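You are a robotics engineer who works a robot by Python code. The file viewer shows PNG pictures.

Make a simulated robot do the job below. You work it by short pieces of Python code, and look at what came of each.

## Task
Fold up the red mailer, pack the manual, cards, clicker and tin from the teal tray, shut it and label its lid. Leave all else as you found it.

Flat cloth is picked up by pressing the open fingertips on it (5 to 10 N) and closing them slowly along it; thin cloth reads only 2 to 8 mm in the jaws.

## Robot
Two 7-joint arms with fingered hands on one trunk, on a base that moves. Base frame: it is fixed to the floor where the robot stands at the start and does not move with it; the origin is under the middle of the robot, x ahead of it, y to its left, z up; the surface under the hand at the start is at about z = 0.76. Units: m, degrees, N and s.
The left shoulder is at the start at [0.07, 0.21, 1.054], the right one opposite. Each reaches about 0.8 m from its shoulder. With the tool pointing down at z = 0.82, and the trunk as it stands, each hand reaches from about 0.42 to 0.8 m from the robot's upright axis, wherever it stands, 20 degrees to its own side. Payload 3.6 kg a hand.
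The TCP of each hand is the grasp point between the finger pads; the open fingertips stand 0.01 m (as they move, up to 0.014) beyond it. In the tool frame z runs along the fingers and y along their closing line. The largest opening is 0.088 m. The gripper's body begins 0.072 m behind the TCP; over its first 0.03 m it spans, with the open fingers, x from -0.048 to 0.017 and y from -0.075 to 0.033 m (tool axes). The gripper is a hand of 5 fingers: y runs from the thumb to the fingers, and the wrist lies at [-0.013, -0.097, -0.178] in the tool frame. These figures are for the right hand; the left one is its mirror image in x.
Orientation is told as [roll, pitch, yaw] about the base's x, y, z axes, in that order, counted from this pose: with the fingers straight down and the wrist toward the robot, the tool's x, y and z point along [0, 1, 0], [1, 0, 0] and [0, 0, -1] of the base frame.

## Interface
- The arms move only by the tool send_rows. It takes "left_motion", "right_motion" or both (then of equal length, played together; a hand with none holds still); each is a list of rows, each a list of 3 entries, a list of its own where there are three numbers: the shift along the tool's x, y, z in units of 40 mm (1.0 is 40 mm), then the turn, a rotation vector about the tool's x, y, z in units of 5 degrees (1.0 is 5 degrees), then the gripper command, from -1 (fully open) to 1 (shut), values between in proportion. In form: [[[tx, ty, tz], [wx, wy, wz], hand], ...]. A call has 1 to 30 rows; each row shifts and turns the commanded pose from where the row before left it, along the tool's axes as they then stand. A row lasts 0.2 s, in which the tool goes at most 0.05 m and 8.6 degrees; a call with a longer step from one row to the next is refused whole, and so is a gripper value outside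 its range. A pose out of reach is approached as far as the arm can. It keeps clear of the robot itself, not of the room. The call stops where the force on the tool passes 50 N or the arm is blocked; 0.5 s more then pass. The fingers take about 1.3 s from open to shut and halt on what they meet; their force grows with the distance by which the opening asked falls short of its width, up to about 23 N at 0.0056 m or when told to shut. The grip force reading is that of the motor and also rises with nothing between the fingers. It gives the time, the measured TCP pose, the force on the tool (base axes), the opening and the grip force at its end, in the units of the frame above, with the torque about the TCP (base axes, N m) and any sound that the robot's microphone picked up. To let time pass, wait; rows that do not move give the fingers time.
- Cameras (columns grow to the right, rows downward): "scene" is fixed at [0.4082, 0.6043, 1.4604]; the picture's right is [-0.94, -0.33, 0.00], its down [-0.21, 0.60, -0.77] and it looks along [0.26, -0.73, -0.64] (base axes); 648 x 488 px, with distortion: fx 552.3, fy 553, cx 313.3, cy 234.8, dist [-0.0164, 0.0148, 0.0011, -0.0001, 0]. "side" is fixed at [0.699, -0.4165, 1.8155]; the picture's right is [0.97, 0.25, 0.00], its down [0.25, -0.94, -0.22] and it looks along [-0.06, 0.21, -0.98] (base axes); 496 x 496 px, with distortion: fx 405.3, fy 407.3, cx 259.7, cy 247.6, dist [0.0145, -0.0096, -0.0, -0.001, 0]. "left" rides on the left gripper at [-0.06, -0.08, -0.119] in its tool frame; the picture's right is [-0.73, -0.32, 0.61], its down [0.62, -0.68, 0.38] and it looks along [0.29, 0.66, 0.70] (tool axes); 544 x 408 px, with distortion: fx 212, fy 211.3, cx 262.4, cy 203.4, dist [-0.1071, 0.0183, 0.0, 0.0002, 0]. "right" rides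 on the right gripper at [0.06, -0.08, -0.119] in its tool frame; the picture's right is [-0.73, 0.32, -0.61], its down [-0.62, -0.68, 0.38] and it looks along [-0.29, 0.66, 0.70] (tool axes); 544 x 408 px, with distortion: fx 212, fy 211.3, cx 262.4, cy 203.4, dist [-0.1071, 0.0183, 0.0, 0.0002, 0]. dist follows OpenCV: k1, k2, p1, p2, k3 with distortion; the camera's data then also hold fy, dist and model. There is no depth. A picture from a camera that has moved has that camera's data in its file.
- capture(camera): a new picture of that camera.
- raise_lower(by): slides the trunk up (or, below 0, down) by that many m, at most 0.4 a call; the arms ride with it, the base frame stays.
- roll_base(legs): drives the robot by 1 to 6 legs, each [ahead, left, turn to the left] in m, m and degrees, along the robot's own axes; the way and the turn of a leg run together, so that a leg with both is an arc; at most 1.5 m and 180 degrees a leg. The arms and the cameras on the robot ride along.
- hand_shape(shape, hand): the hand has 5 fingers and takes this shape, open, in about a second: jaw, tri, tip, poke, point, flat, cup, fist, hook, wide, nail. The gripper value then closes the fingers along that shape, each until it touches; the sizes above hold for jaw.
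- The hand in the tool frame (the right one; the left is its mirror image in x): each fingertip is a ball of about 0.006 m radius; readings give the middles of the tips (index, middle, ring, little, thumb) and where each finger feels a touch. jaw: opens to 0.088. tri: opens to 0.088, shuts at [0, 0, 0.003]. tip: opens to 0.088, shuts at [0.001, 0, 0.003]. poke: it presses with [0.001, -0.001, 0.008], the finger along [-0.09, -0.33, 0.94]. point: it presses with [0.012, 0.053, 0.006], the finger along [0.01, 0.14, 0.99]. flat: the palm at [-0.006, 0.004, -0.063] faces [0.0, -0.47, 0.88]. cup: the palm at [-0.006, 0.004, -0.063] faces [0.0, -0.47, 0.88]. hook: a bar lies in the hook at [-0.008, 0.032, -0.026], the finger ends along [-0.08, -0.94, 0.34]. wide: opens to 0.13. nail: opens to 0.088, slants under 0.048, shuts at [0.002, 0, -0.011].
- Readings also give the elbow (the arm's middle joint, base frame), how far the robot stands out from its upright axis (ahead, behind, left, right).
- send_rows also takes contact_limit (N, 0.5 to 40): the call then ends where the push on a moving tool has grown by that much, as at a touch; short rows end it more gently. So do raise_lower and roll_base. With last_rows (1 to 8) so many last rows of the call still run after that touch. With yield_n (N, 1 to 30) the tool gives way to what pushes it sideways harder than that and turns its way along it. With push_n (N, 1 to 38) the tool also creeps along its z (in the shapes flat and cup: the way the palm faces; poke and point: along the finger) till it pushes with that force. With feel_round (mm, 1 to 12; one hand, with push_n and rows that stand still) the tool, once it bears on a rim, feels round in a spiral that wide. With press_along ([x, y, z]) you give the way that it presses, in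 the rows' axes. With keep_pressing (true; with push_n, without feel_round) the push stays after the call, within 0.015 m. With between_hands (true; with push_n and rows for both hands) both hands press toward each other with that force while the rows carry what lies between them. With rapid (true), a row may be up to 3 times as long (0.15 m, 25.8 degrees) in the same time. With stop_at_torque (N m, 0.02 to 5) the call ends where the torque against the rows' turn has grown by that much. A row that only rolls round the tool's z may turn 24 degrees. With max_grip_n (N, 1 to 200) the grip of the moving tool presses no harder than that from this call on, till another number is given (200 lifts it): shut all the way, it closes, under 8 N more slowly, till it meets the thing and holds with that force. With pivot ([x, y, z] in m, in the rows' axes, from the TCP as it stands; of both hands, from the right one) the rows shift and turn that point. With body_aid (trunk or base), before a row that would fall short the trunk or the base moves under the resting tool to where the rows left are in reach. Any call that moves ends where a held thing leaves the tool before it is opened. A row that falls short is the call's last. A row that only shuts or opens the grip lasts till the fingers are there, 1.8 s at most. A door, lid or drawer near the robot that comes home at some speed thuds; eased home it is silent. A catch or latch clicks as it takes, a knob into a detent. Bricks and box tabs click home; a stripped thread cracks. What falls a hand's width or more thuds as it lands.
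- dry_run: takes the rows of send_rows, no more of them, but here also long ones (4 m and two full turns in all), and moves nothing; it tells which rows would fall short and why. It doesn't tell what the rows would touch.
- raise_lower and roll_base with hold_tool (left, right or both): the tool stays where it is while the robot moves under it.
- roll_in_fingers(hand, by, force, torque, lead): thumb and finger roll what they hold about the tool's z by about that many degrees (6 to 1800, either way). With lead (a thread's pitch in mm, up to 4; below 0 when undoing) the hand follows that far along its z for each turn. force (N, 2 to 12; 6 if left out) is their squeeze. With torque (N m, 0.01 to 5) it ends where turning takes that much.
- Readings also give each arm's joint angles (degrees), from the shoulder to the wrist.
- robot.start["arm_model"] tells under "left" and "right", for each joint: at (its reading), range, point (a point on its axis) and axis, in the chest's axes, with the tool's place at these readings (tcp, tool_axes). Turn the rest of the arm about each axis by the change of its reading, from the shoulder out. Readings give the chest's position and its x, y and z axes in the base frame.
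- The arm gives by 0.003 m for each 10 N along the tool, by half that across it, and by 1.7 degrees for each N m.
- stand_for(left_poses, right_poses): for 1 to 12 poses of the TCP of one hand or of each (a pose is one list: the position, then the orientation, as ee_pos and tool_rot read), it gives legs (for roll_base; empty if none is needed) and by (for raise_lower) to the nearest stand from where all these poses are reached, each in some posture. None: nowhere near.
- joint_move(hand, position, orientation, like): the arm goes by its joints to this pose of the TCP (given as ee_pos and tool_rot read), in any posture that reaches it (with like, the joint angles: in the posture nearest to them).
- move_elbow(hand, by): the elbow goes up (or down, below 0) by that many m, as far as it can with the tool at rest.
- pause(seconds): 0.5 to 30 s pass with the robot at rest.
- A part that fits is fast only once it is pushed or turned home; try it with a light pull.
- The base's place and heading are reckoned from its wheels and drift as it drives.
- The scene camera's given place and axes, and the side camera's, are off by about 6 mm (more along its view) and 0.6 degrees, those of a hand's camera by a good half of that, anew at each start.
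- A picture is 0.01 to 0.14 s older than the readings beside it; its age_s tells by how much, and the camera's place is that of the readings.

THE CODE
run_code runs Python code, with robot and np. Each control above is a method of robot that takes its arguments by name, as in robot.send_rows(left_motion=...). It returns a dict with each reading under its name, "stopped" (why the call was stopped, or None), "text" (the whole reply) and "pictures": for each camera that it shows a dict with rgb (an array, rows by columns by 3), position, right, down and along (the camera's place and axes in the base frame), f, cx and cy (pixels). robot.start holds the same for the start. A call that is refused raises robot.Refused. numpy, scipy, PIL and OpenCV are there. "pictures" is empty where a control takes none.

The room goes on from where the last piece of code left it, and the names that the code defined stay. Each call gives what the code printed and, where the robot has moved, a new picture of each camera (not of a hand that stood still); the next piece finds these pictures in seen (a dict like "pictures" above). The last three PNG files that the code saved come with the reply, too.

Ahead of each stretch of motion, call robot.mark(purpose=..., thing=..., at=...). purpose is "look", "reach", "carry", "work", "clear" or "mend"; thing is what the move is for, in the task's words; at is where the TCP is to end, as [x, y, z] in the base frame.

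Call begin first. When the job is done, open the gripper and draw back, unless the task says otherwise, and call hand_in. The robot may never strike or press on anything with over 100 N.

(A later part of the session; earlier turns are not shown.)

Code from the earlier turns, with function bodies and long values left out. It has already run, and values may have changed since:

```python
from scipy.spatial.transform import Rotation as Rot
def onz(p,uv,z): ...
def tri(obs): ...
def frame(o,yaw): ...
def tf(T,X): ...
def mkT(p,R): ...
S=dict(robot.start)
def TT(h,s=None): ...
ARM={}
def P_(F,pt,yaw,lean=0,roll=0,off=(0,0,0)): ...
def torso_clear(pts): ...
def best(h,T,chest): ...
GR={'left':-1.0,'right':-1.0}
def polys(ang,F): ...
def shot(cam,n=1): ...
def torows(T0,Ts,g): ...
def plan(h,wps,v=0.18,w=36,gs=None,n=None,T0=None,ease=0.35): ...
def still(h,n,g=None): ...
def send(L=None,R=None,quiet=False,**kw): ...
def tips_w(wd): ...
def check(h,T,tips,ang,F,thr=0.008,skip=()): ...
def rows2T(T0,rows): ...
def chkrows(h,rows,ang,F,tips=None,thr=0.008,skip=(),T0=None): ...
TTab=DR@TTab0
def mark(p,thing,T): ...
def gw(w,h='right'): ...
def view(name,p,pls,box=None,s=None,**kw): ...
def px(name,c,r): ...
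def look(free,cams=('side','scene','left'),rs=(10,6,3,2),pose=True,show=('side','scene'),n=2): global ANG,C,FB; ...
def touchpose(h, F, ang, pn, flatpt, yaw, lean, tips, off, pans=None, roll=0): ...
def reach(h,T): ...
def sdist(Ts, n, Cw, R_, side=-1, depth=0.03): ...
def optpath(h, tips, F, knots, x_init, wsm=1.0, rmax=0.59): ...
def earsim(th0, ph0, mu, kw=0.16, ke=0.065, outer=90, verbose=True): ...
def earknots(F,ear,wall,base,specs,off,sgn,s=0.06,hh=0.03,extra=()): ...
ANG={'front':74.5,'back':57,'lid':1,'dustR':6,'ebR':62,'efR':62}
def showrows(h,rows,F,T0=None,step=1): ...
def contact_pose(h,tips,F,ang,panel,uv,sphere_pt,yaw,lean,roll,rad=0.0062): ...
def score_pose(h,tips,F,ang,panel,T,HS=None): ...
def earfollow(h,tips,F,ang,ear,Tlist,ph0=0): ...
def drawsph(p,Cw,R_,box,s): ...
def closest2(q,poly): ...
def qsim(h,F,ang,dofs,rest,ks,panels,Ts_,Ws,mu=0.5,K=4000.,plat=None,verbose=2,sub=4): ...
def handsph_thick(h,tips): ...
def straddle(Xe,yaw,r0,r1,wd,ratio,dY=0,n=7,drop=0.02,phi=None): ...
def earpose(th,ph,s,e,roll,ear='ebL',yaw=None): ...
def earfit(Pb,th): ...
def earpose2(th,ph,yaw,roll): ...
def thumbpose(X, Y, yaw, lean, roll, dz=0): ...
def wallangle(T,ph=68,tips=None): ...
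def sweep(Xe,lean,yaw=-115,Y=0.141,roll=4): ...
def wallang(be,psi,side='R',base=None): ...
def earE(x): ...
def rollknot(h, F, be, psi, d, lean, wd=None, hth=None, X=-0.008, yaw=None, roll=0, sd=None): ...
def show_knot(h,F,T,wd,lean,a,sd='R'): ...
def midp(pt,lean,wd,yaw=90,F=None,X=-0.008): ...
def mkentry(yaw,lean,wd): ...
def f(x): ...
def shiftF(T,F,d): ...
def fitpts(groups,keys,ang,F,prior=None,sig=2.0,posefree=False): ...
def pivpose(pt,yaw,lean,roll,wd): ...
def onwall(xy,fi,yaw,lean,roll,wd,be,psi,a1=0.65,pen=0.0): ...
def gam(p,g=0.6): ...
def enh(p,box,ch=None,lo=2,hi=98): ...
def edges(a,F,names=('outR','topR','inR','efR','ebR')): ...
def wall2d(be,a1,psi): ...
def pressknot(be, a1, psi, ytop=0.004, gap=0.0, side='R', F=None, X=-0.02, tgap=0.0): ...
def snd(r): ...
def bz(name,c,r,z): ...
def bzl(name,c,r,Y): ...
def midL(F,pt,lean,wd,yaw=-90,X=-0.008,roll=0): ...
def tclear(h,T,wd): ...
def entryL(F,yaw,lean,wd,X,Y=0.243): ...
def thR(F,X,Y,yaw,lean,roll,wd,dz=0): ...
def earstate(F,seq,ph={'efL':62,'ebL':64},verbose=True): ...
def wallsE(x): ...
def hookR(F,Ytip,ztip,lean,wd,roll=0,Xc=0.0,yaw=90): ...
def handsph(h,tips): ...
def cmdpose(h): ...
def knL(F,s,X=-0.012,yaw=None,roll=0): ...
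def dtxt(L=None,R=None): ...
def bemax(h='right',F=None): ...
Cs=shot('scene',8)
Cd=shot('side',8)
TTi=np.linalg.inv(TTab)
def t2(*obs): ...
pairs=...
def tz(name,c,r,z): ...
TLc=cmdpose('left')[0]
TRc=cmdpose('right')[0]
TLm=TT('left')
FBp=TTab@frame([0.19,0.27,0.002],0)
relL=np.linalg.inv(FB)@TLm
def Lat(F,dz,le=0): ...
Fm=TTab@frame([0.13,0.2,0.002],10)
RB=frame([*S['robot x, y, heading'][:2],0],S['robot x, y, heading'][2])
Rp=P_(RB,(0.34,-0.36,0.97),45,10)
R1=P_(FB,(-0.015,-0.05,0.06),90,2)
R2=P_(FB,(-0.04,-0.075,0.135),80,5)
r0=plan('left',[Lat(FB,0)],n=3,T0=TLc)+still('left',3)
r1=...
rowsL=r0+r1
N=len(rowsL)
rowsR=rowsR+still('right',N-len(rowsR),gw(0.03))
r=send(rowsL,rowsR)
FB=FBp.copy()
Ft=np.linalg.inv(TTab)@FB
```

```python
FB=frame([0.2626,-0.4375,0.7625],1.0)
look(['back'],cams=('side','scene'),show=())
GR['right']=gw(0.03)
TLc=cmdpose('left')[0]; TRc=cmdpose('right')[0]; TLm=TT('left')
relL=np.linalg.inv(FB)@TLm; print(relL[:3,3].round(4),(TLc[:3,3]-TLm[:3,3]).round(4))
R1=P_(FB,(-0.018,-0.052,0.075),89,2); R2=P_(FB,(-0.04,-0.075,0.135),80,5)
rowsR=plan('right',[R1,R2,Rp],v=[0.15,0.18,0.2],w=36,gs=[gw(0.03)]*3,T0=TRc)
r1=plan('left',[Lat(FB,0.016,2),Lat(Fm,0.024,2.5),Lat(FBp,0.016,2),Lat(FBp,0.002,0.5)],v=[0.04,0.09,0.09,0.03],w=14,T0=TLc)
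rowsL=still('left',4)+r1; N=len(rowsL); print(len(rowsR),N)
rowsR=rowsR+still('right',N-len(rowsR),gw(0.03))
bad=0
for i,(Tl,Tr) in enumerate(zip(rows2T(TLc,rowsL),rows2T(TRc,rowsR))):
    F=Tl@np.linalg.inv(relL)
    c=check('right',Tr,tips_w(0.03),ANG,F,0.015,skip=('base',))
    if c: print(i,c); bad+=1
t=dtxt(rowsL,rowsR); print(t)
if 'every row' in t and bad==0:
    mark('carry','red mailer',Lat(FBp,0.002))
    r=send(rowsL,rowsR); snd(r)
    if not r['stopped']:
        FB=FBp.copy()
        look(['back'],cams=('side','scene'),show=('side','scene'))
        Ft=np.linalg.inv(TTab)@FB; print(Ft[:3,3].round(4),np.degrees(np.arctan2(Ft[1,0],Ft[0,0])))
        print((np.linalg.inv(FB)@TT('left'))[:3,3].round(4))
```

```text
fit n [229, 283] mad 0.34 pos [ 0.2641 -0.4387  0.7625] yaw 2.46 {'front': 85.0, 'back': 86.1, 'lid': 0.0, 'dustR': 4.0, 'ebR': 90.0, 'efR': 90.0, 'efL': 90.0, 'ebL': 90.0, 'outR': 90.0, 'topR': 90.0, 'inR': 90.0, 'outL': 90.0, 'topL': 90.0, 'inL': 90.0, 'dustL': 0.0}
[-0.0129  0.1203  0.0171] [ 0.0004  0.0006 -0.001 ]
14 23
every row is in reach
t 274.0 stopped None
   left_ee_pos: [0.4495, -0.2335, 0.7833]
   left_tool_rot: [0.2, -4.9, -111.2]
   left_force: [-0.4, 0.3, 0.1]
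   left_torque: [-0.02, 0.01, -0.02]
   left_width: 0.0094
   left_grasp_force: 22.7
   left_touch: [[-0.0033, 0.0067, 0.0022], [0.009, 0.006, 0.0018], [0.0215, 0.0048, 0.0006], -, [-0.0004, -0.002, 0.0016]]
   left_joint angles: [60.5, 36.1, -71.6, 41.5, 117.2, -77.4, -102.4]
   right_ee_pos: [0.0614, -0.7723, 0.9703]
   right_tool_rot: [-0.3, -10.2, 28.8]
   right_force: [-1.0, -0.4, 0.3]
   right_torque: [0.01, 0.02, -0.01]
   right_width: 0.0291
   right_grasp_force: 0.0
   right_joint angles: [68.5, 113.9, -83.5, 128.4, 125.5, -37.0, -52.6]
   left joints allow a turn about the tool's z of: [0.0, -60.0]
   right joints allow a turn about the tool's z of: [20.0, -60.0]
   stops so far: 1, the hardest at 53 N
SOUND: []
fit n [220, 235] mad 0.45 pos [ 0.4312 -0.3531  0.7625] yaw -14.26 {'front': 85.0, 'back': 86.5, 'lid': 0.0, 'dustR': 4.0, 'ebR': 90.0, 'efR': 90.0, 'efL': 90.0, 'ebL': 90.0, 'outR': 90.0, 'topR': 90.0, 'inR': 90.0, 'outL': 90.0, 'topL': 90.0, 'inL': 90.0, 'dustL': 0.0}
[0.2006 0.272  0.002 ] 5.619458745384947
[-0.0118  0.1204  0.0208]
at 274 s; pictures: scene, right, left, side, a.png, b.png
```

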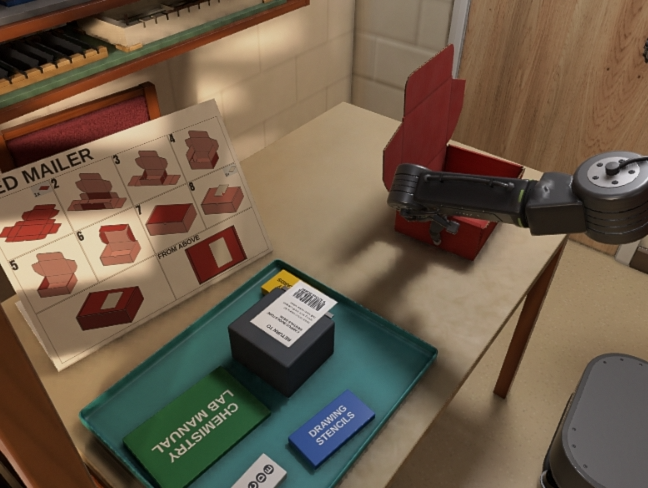

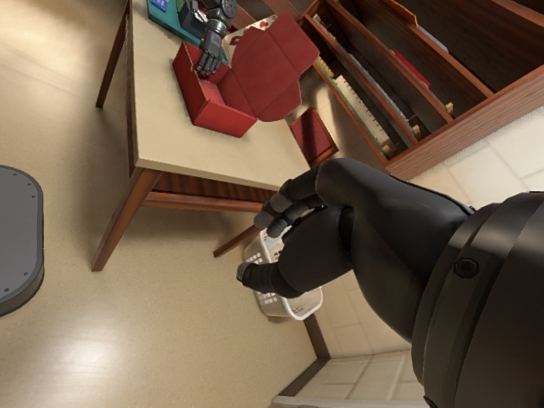

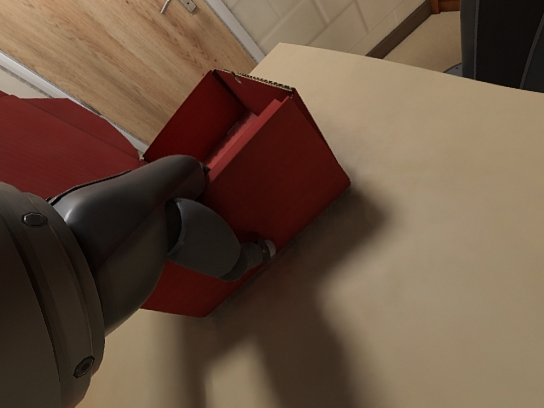

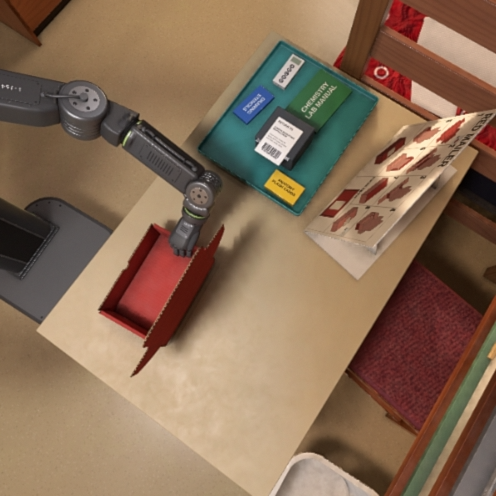

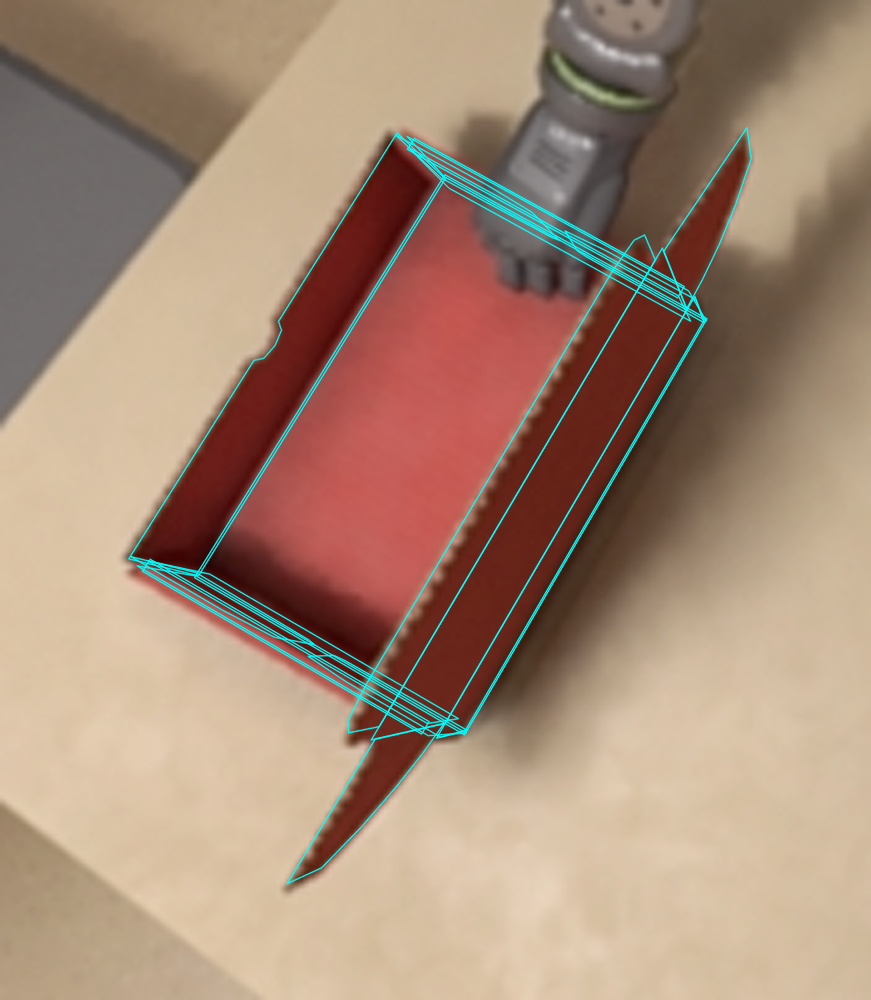

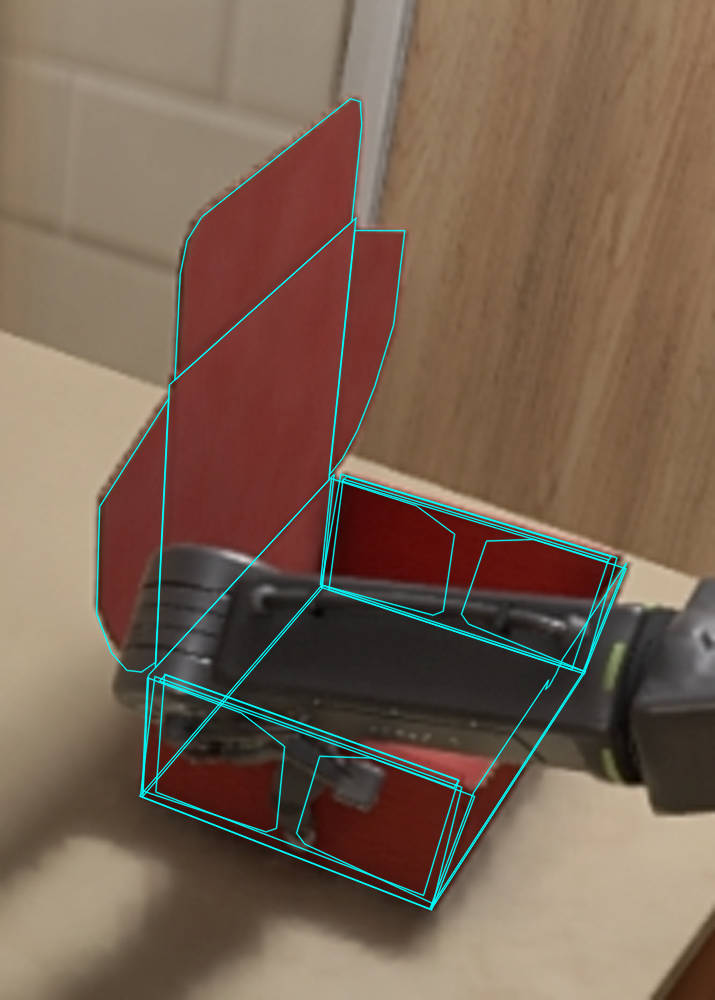

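```python
view('a',gam(Cs,0.8),[],box=(200,255,400,410),s=5.4)
view('b',gam(Cd,0.8),[],box=(190,30,390,225),s=5.2)
view('c',gam(Cs,0.8),[],box=(100,350,400,488),s=3.6)
def rectfit(P):
    P=np.array(P)[:,:2]; c=P.mean(0); e1=(P[1]-P[0]+P[2]-P[3])/2; e2=(P[3]-P[0]+P[2]-P[1])/2
    a=np.degrees(np.arctan2(e1[1]-e2[0],e1[0]+e2[1])); return c.round(4),round(a,1),round(np.linalg.norm(e1),4),round(np.linalg.norm(e2),4)
man=[tz('c',614,222,0.015),tz('c',433,58,0.015),tz('c',83,322,0.015),tz('b',686,205,0.015)]
tin=[tz('c',990,233,0.0155),tz('c',893,142,0.0155),tz('c',678,318,0.0155),tz('c',777,415,0.0155)]
clk=[tz('c',673,440,0.019),tz('c',588,372,0.019),tz('b',599,158,0.019),tz('b',536,122,0.019)]
crd=[tz('b',386,808,0.02),tz('b',535,912,0.02),tz('b',602,822,0.02),tz('b',451,723,0.02)]
IT={}
for k,P,z in (('manual',man,0.015),('cards',crd,0.02),('clicker',clk,0.019),('tin',tin,0.0155)):
    IT[k]=rectfit(P)+(z,); print(k,IT[k],np.array(P)[:,:2].tolist())
print('tray rim',[tz('b',*p,0.022)[:2].tolist() for p in [(42,620),(568,965),(980,360),(475,55)]])
print('rim tri',t2(('a',410,25),('b',566,963)))
```

```text
manual (array([0.2432, 0.9452]), np.float64(-5.2), np.float64(0.1102), np.float64(0.1664), 0.015) [[0.1789, 0.8673], [0.2911, 0.8576], [0.3052, 1.0244], [0.1976, 1.0316]]
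cards (array([0.3086, 0.6706]), np.float64(-1.5), np.float64(0.0951), np.float64(0.0592), 0.02) [[0.2603, 0.6426], [0.3552, 0.6393], [0.3571, 0.6996], [0.2619, 0.7007]]
clicker (array([0.122 , 0.9733]), np.float64(0.3), np.float64(0.0413), np.float64(0.1051), 0.019) [[0.1015, 0.9206], [0.1425, 0.9209], [0.1427, 1.0263], [0.1011, 1.0254]]
tin (array([0.0973, 0.8298]), np.float64(-8.8), np.float64(0.054), np.float64(0.1129), 0.0155) [[0.0616, 0.779], [0.1156, 0.7692], [0.1325, 0.8825], [0.0797, 0.8887]]
tray rim [[0.0516, 0.6256], [0.3849, 0.6246], [0.3826, 1.0369], [0.0503, 1.0397]]
rim tri (array([0.3838, 0.6271, 0.017 ]), array([[ 0.5,  0.1],
       [ 0.4, -0. ]]))
at 274 s; pictures: a.png, b.png, c.png
```

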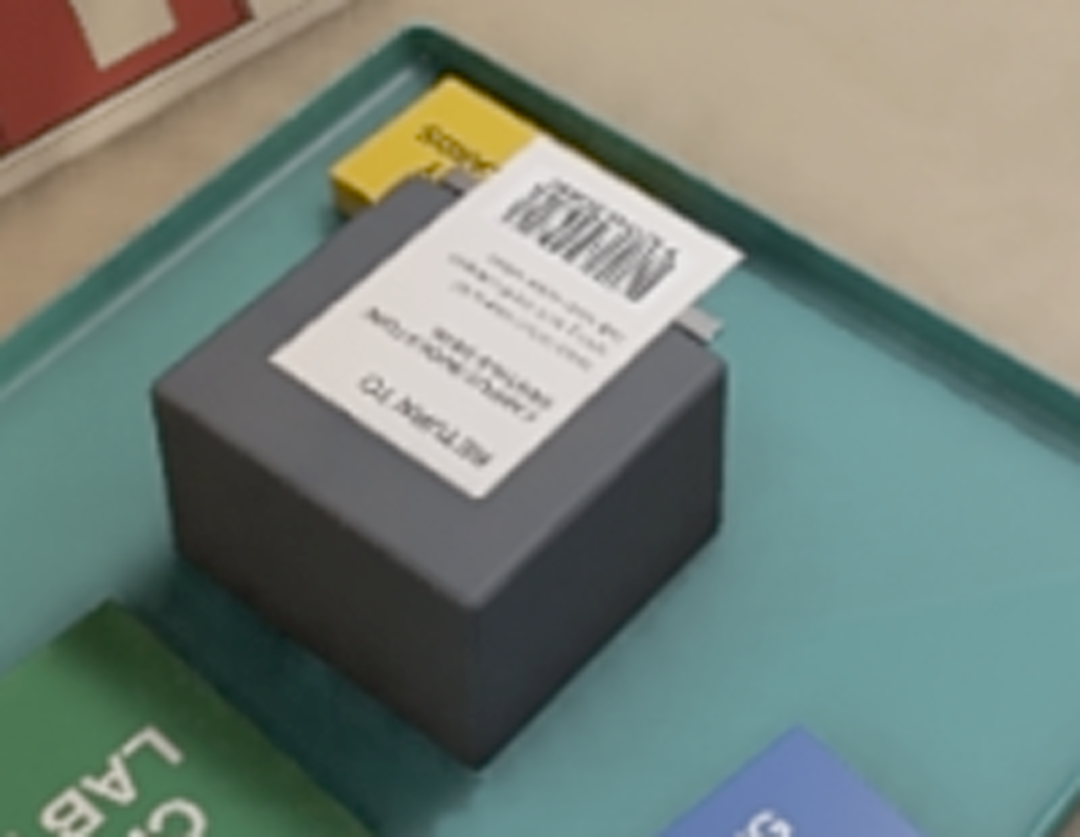

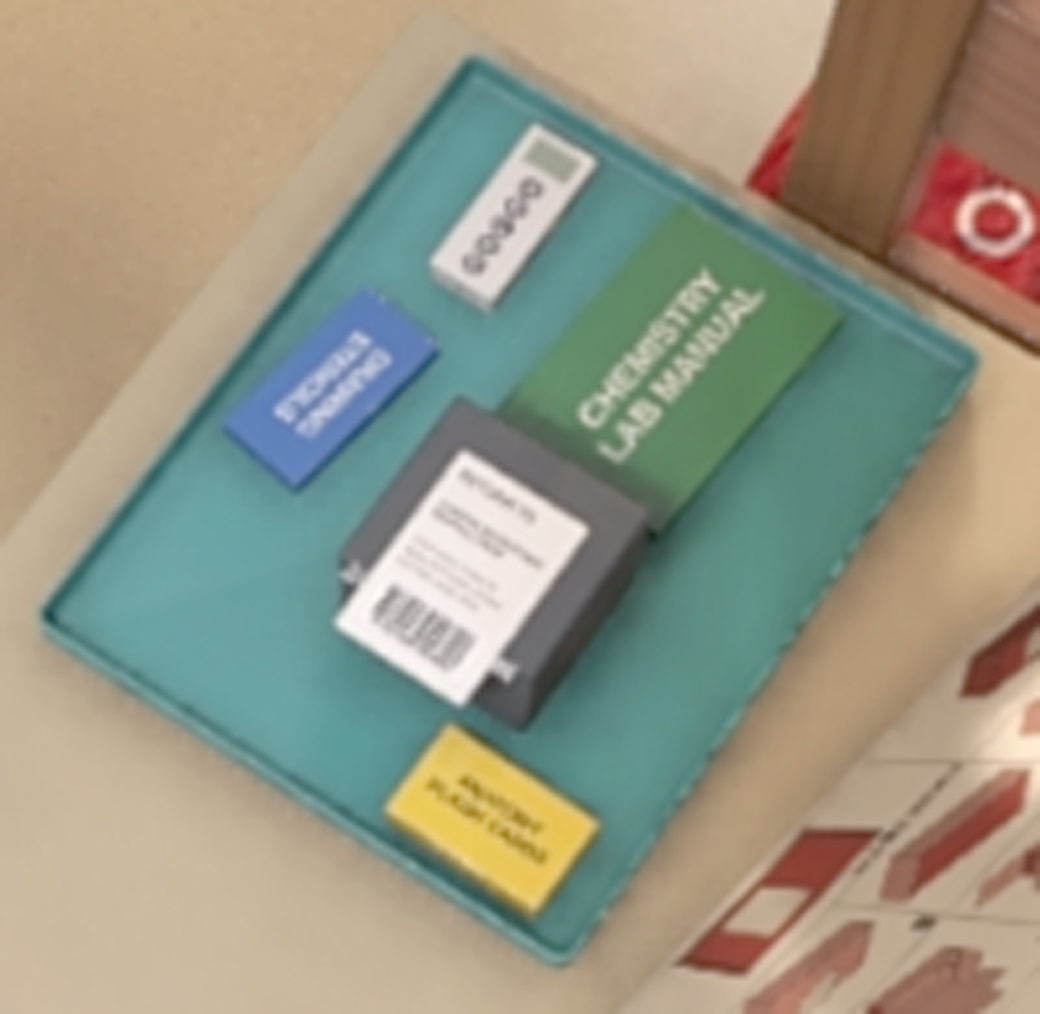

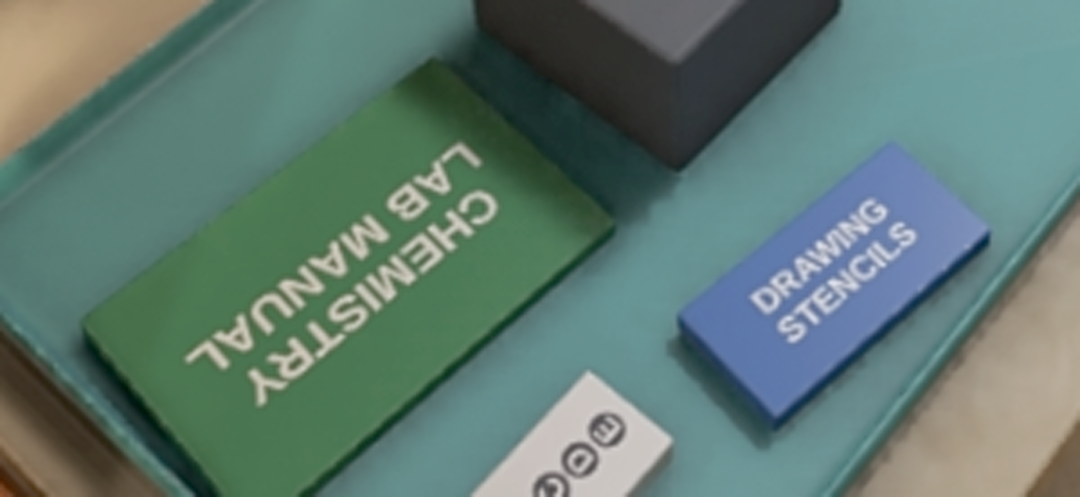

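```python
import inspect
C={k:shot(k,2) for k in('side','scene','left','right')}
for k,nm in zip(('side','scene','left'),'abc'):
    p=C[k]; Hh,Ww=p['rgb'].shape[:2]
    view(nm,p,polys(ANG,FB),box=(0,0,Ww,Hh),s=2)
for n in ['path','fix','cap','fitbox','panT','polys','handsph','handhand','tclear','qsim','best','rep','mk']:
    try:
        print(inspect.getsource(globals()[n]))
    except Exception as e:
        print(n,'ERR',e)
print(ANG); print(S.keys())
```

```text
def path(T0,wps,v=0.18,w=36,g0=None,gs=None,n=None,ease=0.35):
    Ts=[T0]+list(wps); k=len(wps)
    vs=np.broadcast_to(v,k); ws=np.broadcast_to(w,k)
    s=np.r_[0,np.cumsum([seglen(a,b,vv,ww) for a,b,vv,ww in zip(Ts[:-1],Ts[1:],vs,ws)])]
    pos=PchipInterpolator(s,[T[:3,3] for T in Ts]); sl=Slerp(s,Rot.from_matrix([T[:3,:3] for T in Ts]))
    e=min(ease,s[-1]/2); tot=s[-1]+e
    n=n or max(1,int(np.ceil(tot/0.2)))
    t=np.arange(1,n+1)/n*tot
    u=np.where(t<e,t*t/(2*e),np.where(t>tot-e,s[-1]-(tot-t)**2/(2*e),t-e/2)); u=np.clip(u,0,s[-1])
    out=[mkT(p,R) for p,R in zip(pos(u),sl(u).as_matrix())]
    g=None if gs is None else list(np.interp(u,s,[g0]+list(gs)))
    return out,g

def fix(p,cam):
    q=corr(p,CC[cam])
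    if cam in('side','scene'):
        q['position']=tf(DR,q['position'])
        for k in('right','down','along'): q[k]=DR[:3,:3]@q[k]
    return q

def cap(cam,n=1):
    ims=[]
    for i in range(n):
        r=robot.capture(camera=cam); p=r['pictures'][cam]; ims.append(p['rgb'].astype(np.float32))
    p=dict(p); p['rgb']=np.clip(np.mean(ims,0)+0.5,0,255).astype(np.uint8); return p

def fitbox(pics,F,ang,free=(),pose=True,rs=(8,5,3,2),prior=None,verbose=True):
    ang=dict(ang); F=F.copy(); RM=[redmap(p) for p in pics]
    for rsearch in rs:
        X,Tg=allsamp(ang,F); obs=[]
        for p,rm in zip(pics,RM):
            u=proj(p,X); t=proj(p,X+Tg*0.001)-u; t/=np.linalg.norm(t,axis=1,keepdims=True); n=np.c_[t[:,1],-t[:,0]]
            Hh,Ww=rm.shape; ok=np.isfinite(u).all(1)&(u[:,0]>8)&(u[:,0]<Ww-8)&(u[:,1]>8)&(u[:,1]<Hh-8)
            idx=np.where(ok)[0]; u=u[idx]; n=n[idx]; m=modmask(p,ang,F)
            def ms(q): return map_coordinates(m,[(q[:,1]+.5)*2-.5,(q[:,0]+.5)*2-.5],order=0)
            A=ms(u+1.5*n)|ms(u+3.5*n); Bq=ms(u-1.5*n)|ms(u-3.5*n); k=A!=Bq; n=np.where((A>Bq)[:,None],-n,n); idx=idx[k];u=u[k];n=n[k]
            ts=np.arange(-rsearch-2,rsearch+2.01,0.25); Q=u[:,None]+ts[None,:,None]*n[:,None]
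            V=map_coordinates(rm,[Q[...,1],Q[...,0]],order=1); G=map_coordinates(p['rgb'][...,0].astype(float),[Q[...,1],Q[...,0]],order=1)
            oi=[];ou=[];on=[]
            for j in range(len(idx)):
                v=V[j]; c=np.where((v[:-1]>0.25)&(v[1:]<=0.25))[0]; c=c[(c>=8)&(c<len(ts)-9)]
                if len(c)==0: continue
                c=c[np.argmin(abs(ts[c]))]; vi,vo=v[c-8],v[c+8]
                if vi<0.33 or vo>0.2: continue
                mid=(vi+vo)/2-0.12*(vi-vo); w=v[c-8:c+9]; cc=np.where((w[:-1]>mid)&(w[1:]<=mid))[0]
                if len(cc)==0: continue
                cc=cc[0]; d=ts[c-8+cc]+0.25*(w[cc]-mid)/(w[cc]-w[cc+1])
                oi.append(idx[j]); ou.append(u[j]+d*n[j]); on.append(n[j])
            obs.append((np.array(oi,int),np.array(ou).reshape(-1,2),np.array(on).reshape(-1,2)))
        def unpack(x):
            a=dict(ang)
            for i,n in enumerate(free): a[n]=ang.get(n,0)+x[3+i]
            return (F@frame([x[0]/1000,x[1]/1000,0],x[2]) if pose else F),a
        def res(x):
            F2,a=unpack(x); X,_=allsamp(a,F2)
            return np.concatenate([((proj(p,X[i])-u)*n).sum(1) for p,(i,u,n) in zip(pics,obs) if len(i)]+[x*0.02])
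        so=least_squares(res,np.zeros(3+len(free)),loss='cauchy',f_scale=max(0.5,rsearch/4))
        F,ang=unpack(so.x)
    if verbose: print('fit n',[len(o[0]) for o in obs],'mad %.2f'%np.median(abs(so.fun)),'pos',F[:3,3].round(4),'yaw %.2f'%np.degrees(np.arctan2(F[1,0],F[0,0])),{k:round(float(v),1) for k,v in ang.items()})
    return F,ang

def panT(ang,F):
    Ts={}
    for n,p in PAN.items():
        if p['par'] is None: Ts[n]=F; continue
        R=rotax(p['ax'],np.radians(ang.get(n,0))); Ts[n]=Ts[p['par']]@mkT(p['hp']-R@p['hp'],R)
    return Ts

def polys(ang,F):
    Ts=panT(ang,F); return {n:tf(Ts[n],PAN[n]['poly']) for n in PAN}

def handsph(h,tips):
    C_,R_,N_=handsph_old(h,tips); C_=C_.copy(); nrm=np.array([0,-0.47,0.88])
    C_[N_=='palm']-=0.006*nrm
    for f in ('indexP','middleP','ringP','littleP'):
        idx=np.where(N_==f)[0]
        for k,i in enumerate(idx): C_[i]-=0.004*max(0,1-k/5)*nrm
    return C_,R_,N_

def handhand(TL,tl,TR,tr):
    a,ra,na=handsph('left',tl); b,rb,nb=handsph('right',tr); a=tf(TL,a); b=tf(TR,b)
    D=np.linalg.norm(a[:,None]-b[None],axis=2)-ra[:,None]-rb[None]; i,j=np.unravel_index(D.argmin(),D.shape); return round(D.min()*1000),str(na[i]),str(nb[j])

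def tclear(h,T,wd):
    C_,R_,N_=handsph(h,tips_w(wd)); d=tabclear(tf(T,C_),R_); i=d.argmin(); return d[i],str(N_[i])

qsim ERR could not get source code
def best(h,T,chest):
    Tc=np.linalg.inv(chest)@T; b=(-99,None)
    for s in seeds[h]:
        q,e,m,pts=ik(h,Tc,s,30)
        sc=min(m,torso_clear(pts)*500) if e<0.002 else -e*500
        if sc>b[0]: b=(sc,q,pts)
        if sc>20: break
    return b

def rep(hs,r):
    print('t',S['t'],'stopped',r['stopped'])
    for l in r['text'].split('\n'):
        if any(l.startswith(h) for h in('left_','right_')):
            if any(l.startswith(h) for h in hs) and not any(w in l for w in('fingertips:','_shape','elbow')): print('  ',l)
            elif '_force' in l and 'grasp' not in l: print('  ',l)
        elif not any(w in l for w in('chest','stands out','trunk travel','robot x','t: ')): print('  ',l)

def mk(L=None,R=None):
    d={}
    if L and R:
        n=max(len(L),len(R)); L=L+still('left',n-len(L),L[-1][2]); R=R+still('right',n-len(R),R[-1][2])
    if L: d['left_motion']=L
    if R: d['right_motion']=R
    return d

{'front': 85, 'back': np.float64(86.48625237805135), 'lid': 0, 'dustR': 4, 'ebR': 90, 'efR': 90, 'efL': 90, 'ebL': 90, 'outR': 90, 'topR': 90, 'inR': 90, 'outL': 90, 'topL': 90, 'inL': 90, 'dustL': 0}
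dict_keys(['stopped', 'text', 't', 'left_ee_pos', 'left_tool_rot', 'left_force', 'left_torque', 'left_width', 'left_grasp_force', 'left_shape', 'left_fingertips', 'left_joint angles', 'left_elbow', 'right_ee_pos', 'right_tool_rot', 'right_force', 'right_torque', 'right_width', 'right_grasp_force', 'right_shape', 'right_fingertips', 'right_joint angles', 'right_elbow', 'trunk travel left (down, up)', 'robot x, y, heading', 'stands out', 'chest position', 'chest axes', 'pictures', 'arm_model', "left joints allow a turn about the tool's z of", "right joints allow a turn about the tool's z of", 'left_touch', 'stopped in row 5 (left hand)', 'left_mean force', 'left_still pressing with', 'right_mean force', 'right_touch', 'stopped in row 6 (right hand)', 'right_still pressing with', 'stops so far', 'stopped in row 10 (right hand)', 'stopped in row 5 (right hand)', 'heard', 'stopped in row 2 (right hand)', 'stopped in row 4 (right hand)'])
at 274 s; pictures: a.png, b.png, c.png
```

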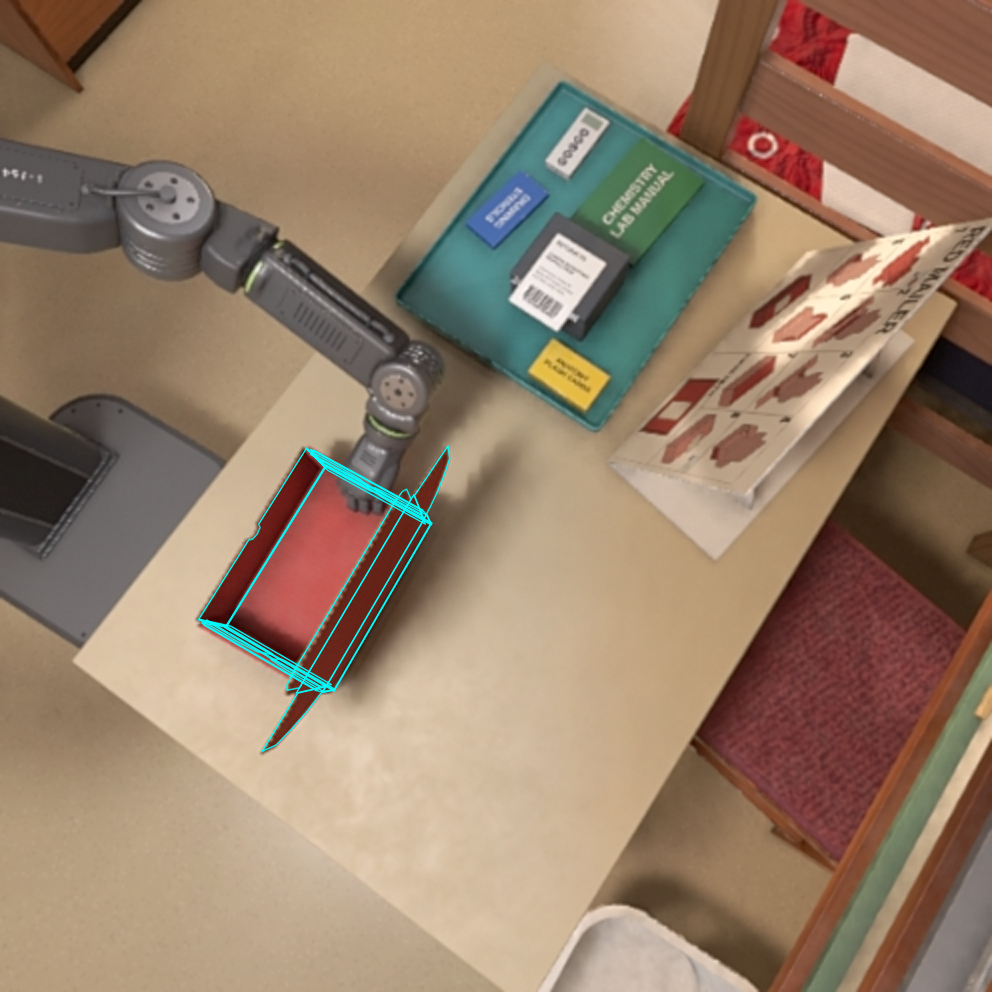

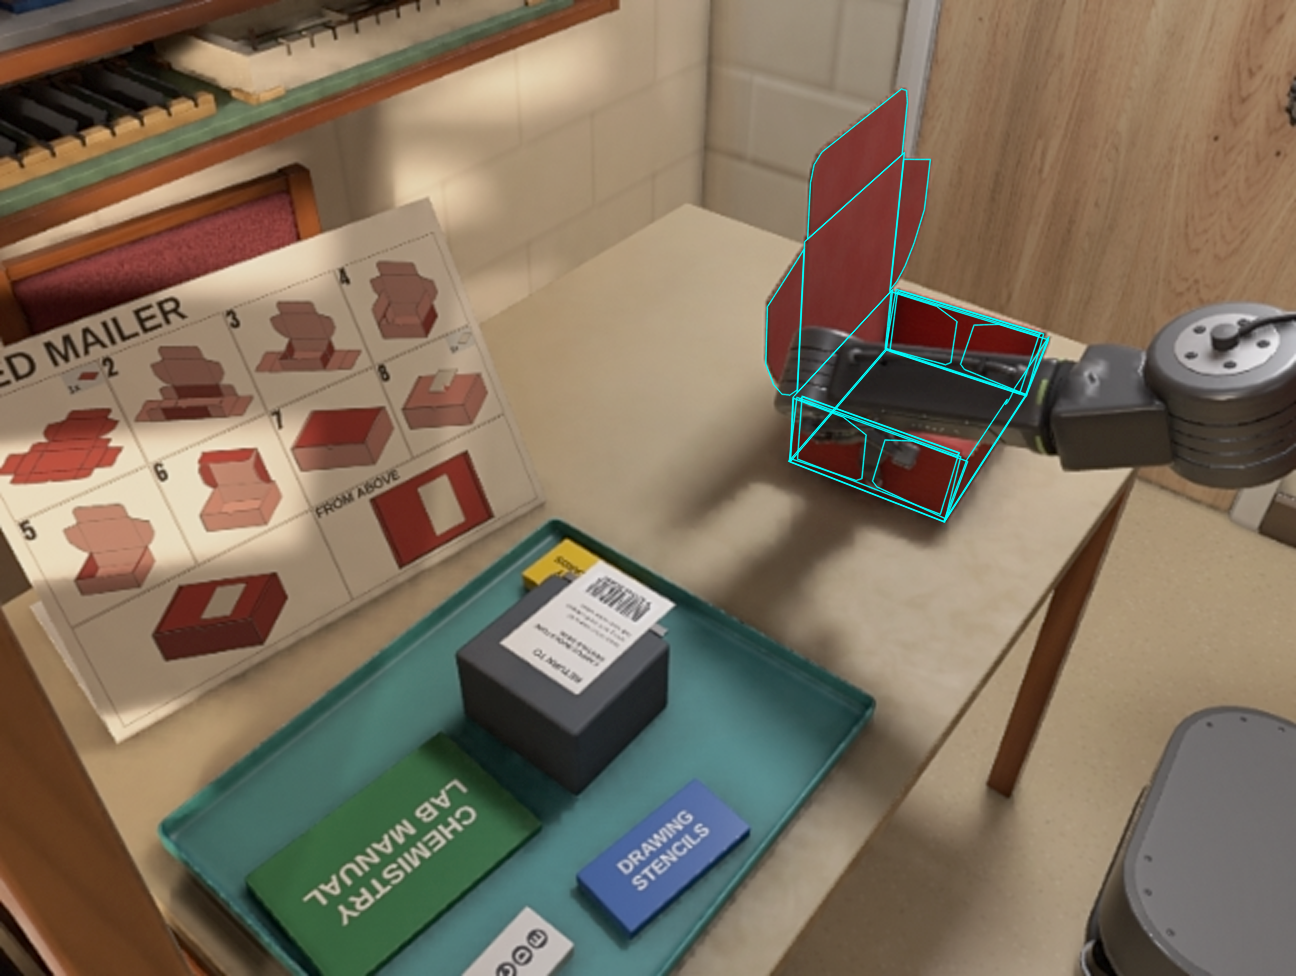

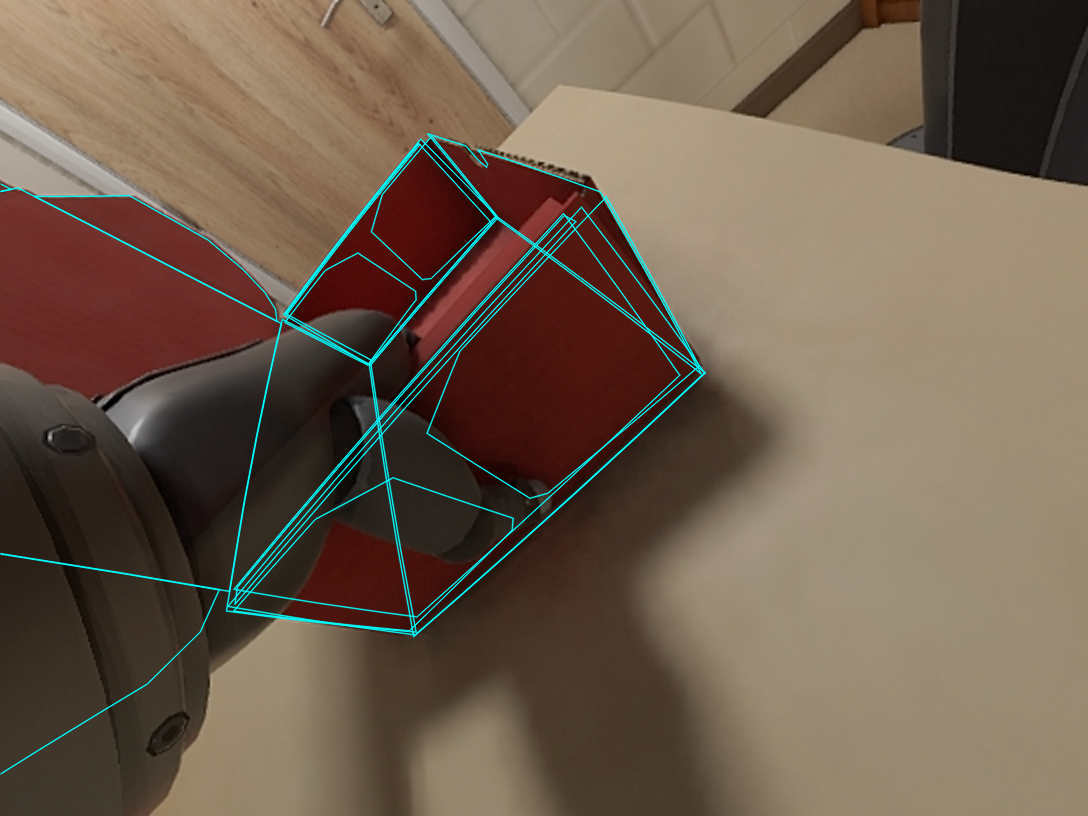

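```python
TTi=np.linalg.inv(TTab)
def stand(X,Y,hd,z): 
    T=TTab@frame([X,Y,0],hd); T[2,3]=z; return T
FBt=TTi@FB; print(FBt[:3,3],np.degrees(np.arctan2(FBt[1,0],FBt[0,0])))
def rch(h,T,ch): return np.linalg.norm(tf(np.linalg.inv(ch)@T,[0.013 if h=='left' else -0.013,-0.097,-0.178])-[0.068,0.21 if h=='left' else -0.21,0])
poses={}
for k,(c,y,sx,sy,zt) in IT.items(): poses['g_'+k]=('left',P_(TTab,[c[0],c[1],0.008],y,0,0))
poses['p_man']=('left',P_(FB,[0,0,0.008],0))
poses['p_man_up']=('left',P_(FB,[0,0,0.12],0))
poses['p_cards']=('left',P_(FB,[0,-0.06,0.02],0))
poses['p_cards_up']=('left',P_(FB,[0,-0.06,0.12],0))
for ch in [stand(-0.32,0.42,0,1.09),stand(-0.30,0.42,0,1.09),stand(-0.32,0.38,0,1.09),stand(-0.32,0.40,5,1.09)]:
    print('--')
    for k,(h,T) in poses.items():
        sc,q,pts=best(h,T,ch); print(k,round(rch(h,T,ch),3),round(sc,1),np.degrees(q).round(0))
```

```text
[0.2006 0.272  0.002 ] 5.619458745384947
--
g_manual 0.542 43.3 [ 62.  68. -77.  63.  98. -38. -18.]
g_cards 0.489 24.6 [ 58.  44. -67.  82.  45. -56.  40.]
g_clicker 0.473 26.6 [-39. 115. -17.  88.  27.   9.  87.]
g_tin 0.371 28.8 [-25. 107. -16. 115.  38. -15.  63.]
p_man 0.521 6.3 [  82.  -11. -108.   70.   49.  -75.  100.]
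p_man_up 0.502 8.8 [ 104.  -11. -113.   77.   72.  -72.  101.]
p_cards 0.564 -3.2 [  76.  -23. -100.   50.   45.  -76.   90.]
p_cards_up 0.55 0.3 [  97.  -23. -107.   58.   69.  -75.   92.]
--
g_manual 0.528 44.6 [ 59.  73. -76.  69.  97. -36. -16.]
g_cards 0.47 23.1 [ 56.  47. -66.  88.  43. -58.  43.]
g_clicker 0.462 33.7 [-32. 113. -23.  91.  27.   8.  85.]
g_tin 0.357 25.6 [-14. 106. -28. 118.  34. -16.  65.]
p_man 0.508 5.6 [  84.  -11. -111.   75.   51.  -75.  105.]
p_man_up 0.489 8.9 [ 107.  -12. -114.   82.   73.  -72.  105.]
p_cards 0.552 0.7 [  79.  -22. -104.   57.   49.  -77.   95.]
p_cards_up 0.537 0.8 [ 100.  -22. -110.   63.   72.  -75.   97.]
--
g_manual 0.568 40.1 [ 63.  65. -77.  50. 109. -41. -33.]
g_cards 0.495 28.0 [ 58.  48. -67.  80.  50. -53.  35.]
g_clicker 0.504 21.6 [-44. 114. -14.  78.  20.  17.  94.]
g_tin 0.397 35.2 [-26. 112. -21. 109.  33.  -5.  70.]
p_man 0.495 7.2 [  85.   -4. -111.   80.   50.  -74.  103.]
p_man_up 0.475 10.3 [ 107.   -5. -114.   86.   70.  -71.  103.]
p_cards 0.536 6.1 [  82.  -15. -106.   64.   50.  -75.   97.]
p_cards_up 0.521 7.9 [ 102.  -15. -111.   70.   71.  -73.   98.]
--
g_manual 0.565 40.3 [ 67.  58. -80.  51. 103. -41. -27.]
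g_cards 0.508 27.1 [ 62.  38. -71.  75.  49. -54.  35.]
g_clicker 0.495 48.4 [ 46.  82. -67.  81.  96. -33. -12.]
g_tin 0.393 22.8 [-43. 115.  -1. 110.  35.  -9.  70.]
p_man 0.524 6.7 [  80.  -13. -106.   69.   47.  -74.   96.]
p_man_up 0.506 9.3 [ 103.  -14. -111.   76.   70.  -72.   98.]
p_cards 0.566 -23.7 [ 74. -23. -98.  50.  42. -75.  86.]
p_cards_up 0.552 -6.5 [ 87. -23. -93.  57.  52. -81.  85.]
at 274 s; pictures: none, as the robot has not moved
```

```python
print(np.degrees(ARM['left']['lo']).round(0),np.degrees(ARM['left']['hi']).round(0))
def evalst(ch,lean,roll=0,v=False):
    ps={'g_man':P_(TTab,[0.2432,0.9452,0.008],-5.2,lean,roll),'g_man_up':P_(TTab,[0.2432,0.9452,0.12],-5.2,lean,roll),'p_man':P_(FB,[0,0,0.008],0,lean,roll),'p_up':P_(FB,[0,0,0.12],0,lean,roll),
        'p_cards':P_(FB,[0,-0.05,0.02],0,lean,roll),'p_cards_up':P_(FB,[0,-0.05,0.12],0,lean,roll),'g_tin':P_(TTab,[0.0973,0.8298,0.008],-8.8,lean,roll)}
    out=[]
    for k,T in ps.items():
        sc,q,pts=best('left',T,ch); out.append((k,round(rch('left',T,ch),3),round(float(sc),1)))
        if v: print(k,np.degrees(q).round(0),round(torso_clear(pts),3))
    return out
for st in [(-0.30,0.36,0,1.09),(-0.30,0.36,0,1.17),(-0.30,0.38,-10,1.12),(-0.28,0.34,0,1.14),(-0.28,0.34,8,1.14)]:
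    for lean in (0,12):
        print(st,lean,[(a[1],a[2]) for a in evalst(stand(*st),lean)])
```

```text
[ -66.  -23. -147.    2. -164.  -81. -172.] [170. 147. 147. 144. 164.  81. 172.]
(-0.3, 0.36, 0, 1.09) 0 [(np.float64(0.568), 39.7), (np.float64(0.55), 27.2), (np.float64(0.468), 6.9), (np.float64(0.447), 10.7), (np.float64(0.501), 6.5), (np.float64(0.485), 9.3), (np.float64(0.398), 35.5)]
(-0.3, 0.36, 0, 1.09) 12 [(np.float64(0.554), 37.1), (np.float64(0.531), 21.6), (np.float64(0.454), 1.2), (np.float64(0.426), 6.2), (np.float64(0.487), -3.6), (np.float64(0.466), 5.3), (np.float64(0.393), 34.1)]
(-0.3, 0.36, 0, 1.17) 0 [(np.float64(0.593), 28.9), (np.float64(0.561), 37.0), (np.float64(0.498), 4.2), (np.float64(0.459), 8.2), (np.float64(0.527), 4.5), (np.float64(0.496), 7.2), (np.float64(0.434), 44.9)]
(-0.3, 0.36, 0, 1.17) 12 [(np.float64(0.583), 37.7), (np.float64(0.545), 33.1), (np.float64(0.489), 7.2), (np.float64(0.443), 0.8), (np.float64(0.518), 5.4), (np.float64(0.481), 0.3), (np.float64(0.433), 17.1)]
(-0.3, 0.38, -10, 1.12) 0 [(np.float64(0.55), 46.1), (np.float64(0.525), 27.5), (np.float64(0.457), 4.6), (np.float64(0.428), 8.9), (np.float64(0.49), 5.2), (np.float64(0.467), 8.4), (np.float64(0.387), 32.7)]
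(-0.3, 0.38, -10, 1.12) 12 [(np.float64(0.539), 59.8), (np.float64(0.509), 37.0), (np.float64(0.447), -5.9), (np.float64(0.411), 3.6), (np.float64(0.48), 1.0), (np.float64(0.452), 3.6), (np.float64(0.386), 22.1)]
(-0.28, 0.34, 0, 1.14) 0 [(np.float64(0.584), 33.1), (np.float64(0.557), 33.1), (np.float64(0.459), 3.9), (np.float64(0.425), 9.2), (np.float64(0.489), 4.3), (np.float64(0.462), 8.5), (np.float64(0.422), 41.8)]
(-0.28, 0.34, 0, 1.14) 12 [(np.float64(0.574), 44.4), (np.float64(0.542), 28.4), (np.float64(0.45), -9.1), (np.float64(0.408), 2.7), (np.float64(0.48), 2.7), (np.float64(0.446), 2.7), (np.float64(0.422), 21.7)]
(-0.28, 0.34, 8, 1.14) 0 [(np.float64(0.597), 22.9), (np.float64(0.571), 31.1), (np.float64(0.485), 4.6), (np.float64(0.452), 9.6), (np.float64(0.514), 4.2), (np.float64(0.488), 7.8), (np.float64(0.433), 44.8)]
(-0.28, 0.34, 8, 1.14) 12 [(np.float64(0.586), 35.4), (np.float64(0.554), 30.6), (np.float64(0.473), 4.6), (np.float64(0.434), 3.3), (np.float64(0.503), 2.4), (np.float64(0.471), 2.2), (np.float64(0.43), 43.8)]
at 274 s; pictures: none, as the robot has not moved
```

```python
h='left'
T0,dl=cmdpose(h); print(dl)
ch1=stand(-0.30,0.37,0,S['chest position'][2])
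chn=frame([S['robot x, y, heading'][0],S['robot x, y, heading'][1],S['chest position'][2]],S['robot x, y, heading'][2])
Tpre=P_(TTab,[0.2432,0.9452,0.165],-5.2)
Tn=chn@np.linalg.inv(ch1)@Tpre; print((TTi@Tn)[:3,3])
def up(T,dz): 
    U=T.copy(); U[2,3]+=dz; return U
Ta=up(T0,-0.0035)
r1=torows(T0,[Ta,Ta,Ta,Ta],[1,0.8,0.6,gw(0.034,h)])
W1=up(Ta,0.075)
W2=P_(TTab,[0.16,0.46,0.14],-62,3)
gsave=GR[h]; GR[h]=gw(0.034,h)
r2=plan(h,[W1,W2,Tn],v=[0.15,0.2,0.22],w=40,gs=[gw(0.034,h),gw(0.05,h),-1],T0=Ta)
GR[h]=gsave
L=r1+r2; print(len(L)); print(dtxt(L))
chkrows(h,r2,ANG,FB,T0=Ta,thr=0.006)
```

```text
[-0.0005  0.0006 -0.0005]
[0.1397 0.6987 0.165 ]
20
every row is in reach
at 274 s; pictures: scene, side
```

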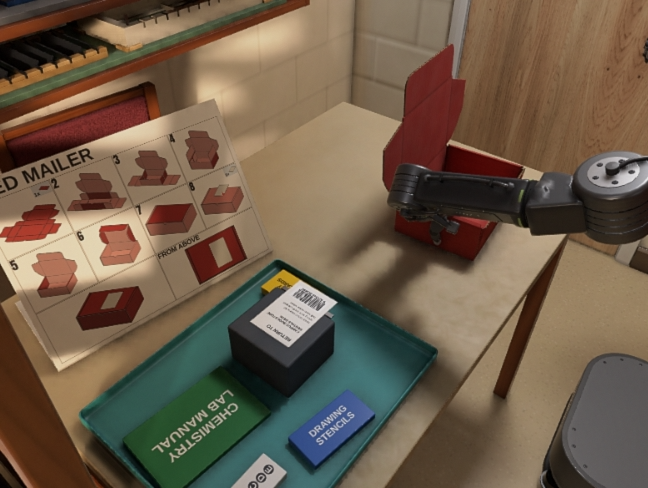

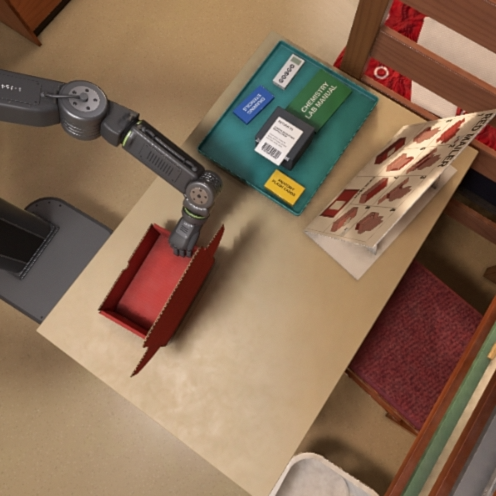

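```python
mark('clear','red mailer',Tn)
r=send(L); snd(r)
look(['back'],cams=('side','scene'))
```

```text
t 279.3 stopped None
   left_ee_pos: [0.5175, 0.0677, 0.9263]
   left_tool_rot: [-0.1, 0.1, -21.3]
   left_force: [0.6, -0.6, 0.2]
   left_torque: [0.0, 0.0, -0.03]
   left_width: 0.1267
   left_grasp_force: 0.0
   left_joint angles: [72.9, 75.1, -79.8, 61.6, 104.4, -48.1, -25.7]
   right_force: [-0.6, -0.4, -0.1]
   left joints allow a turn about the tool's z of: [30.0, -120.0]
   stops so far: 1, the hardest at 53 N
SOUND: []
fit n [243, 158] mad 0.44 pos [ 0.4325 -0.3529  0.7625] yaw -14.31 {'front': 85.0, 'back': 86.9, 'lid': 0.0, 'dustR': 4.0, 'ebR': 90.0, 'efR': 90.0, 'efL': 90.0, 'ebL': 90.0, 'outR': 90.0, 'topR': 90.0, 'inR': 90.0, 'outL': 90.0, 'topL': 90.0, 'inL': 90.0, 'dustL': 0.0}
at 279 s; pictures: scene, left, side, a.png, b.png
```

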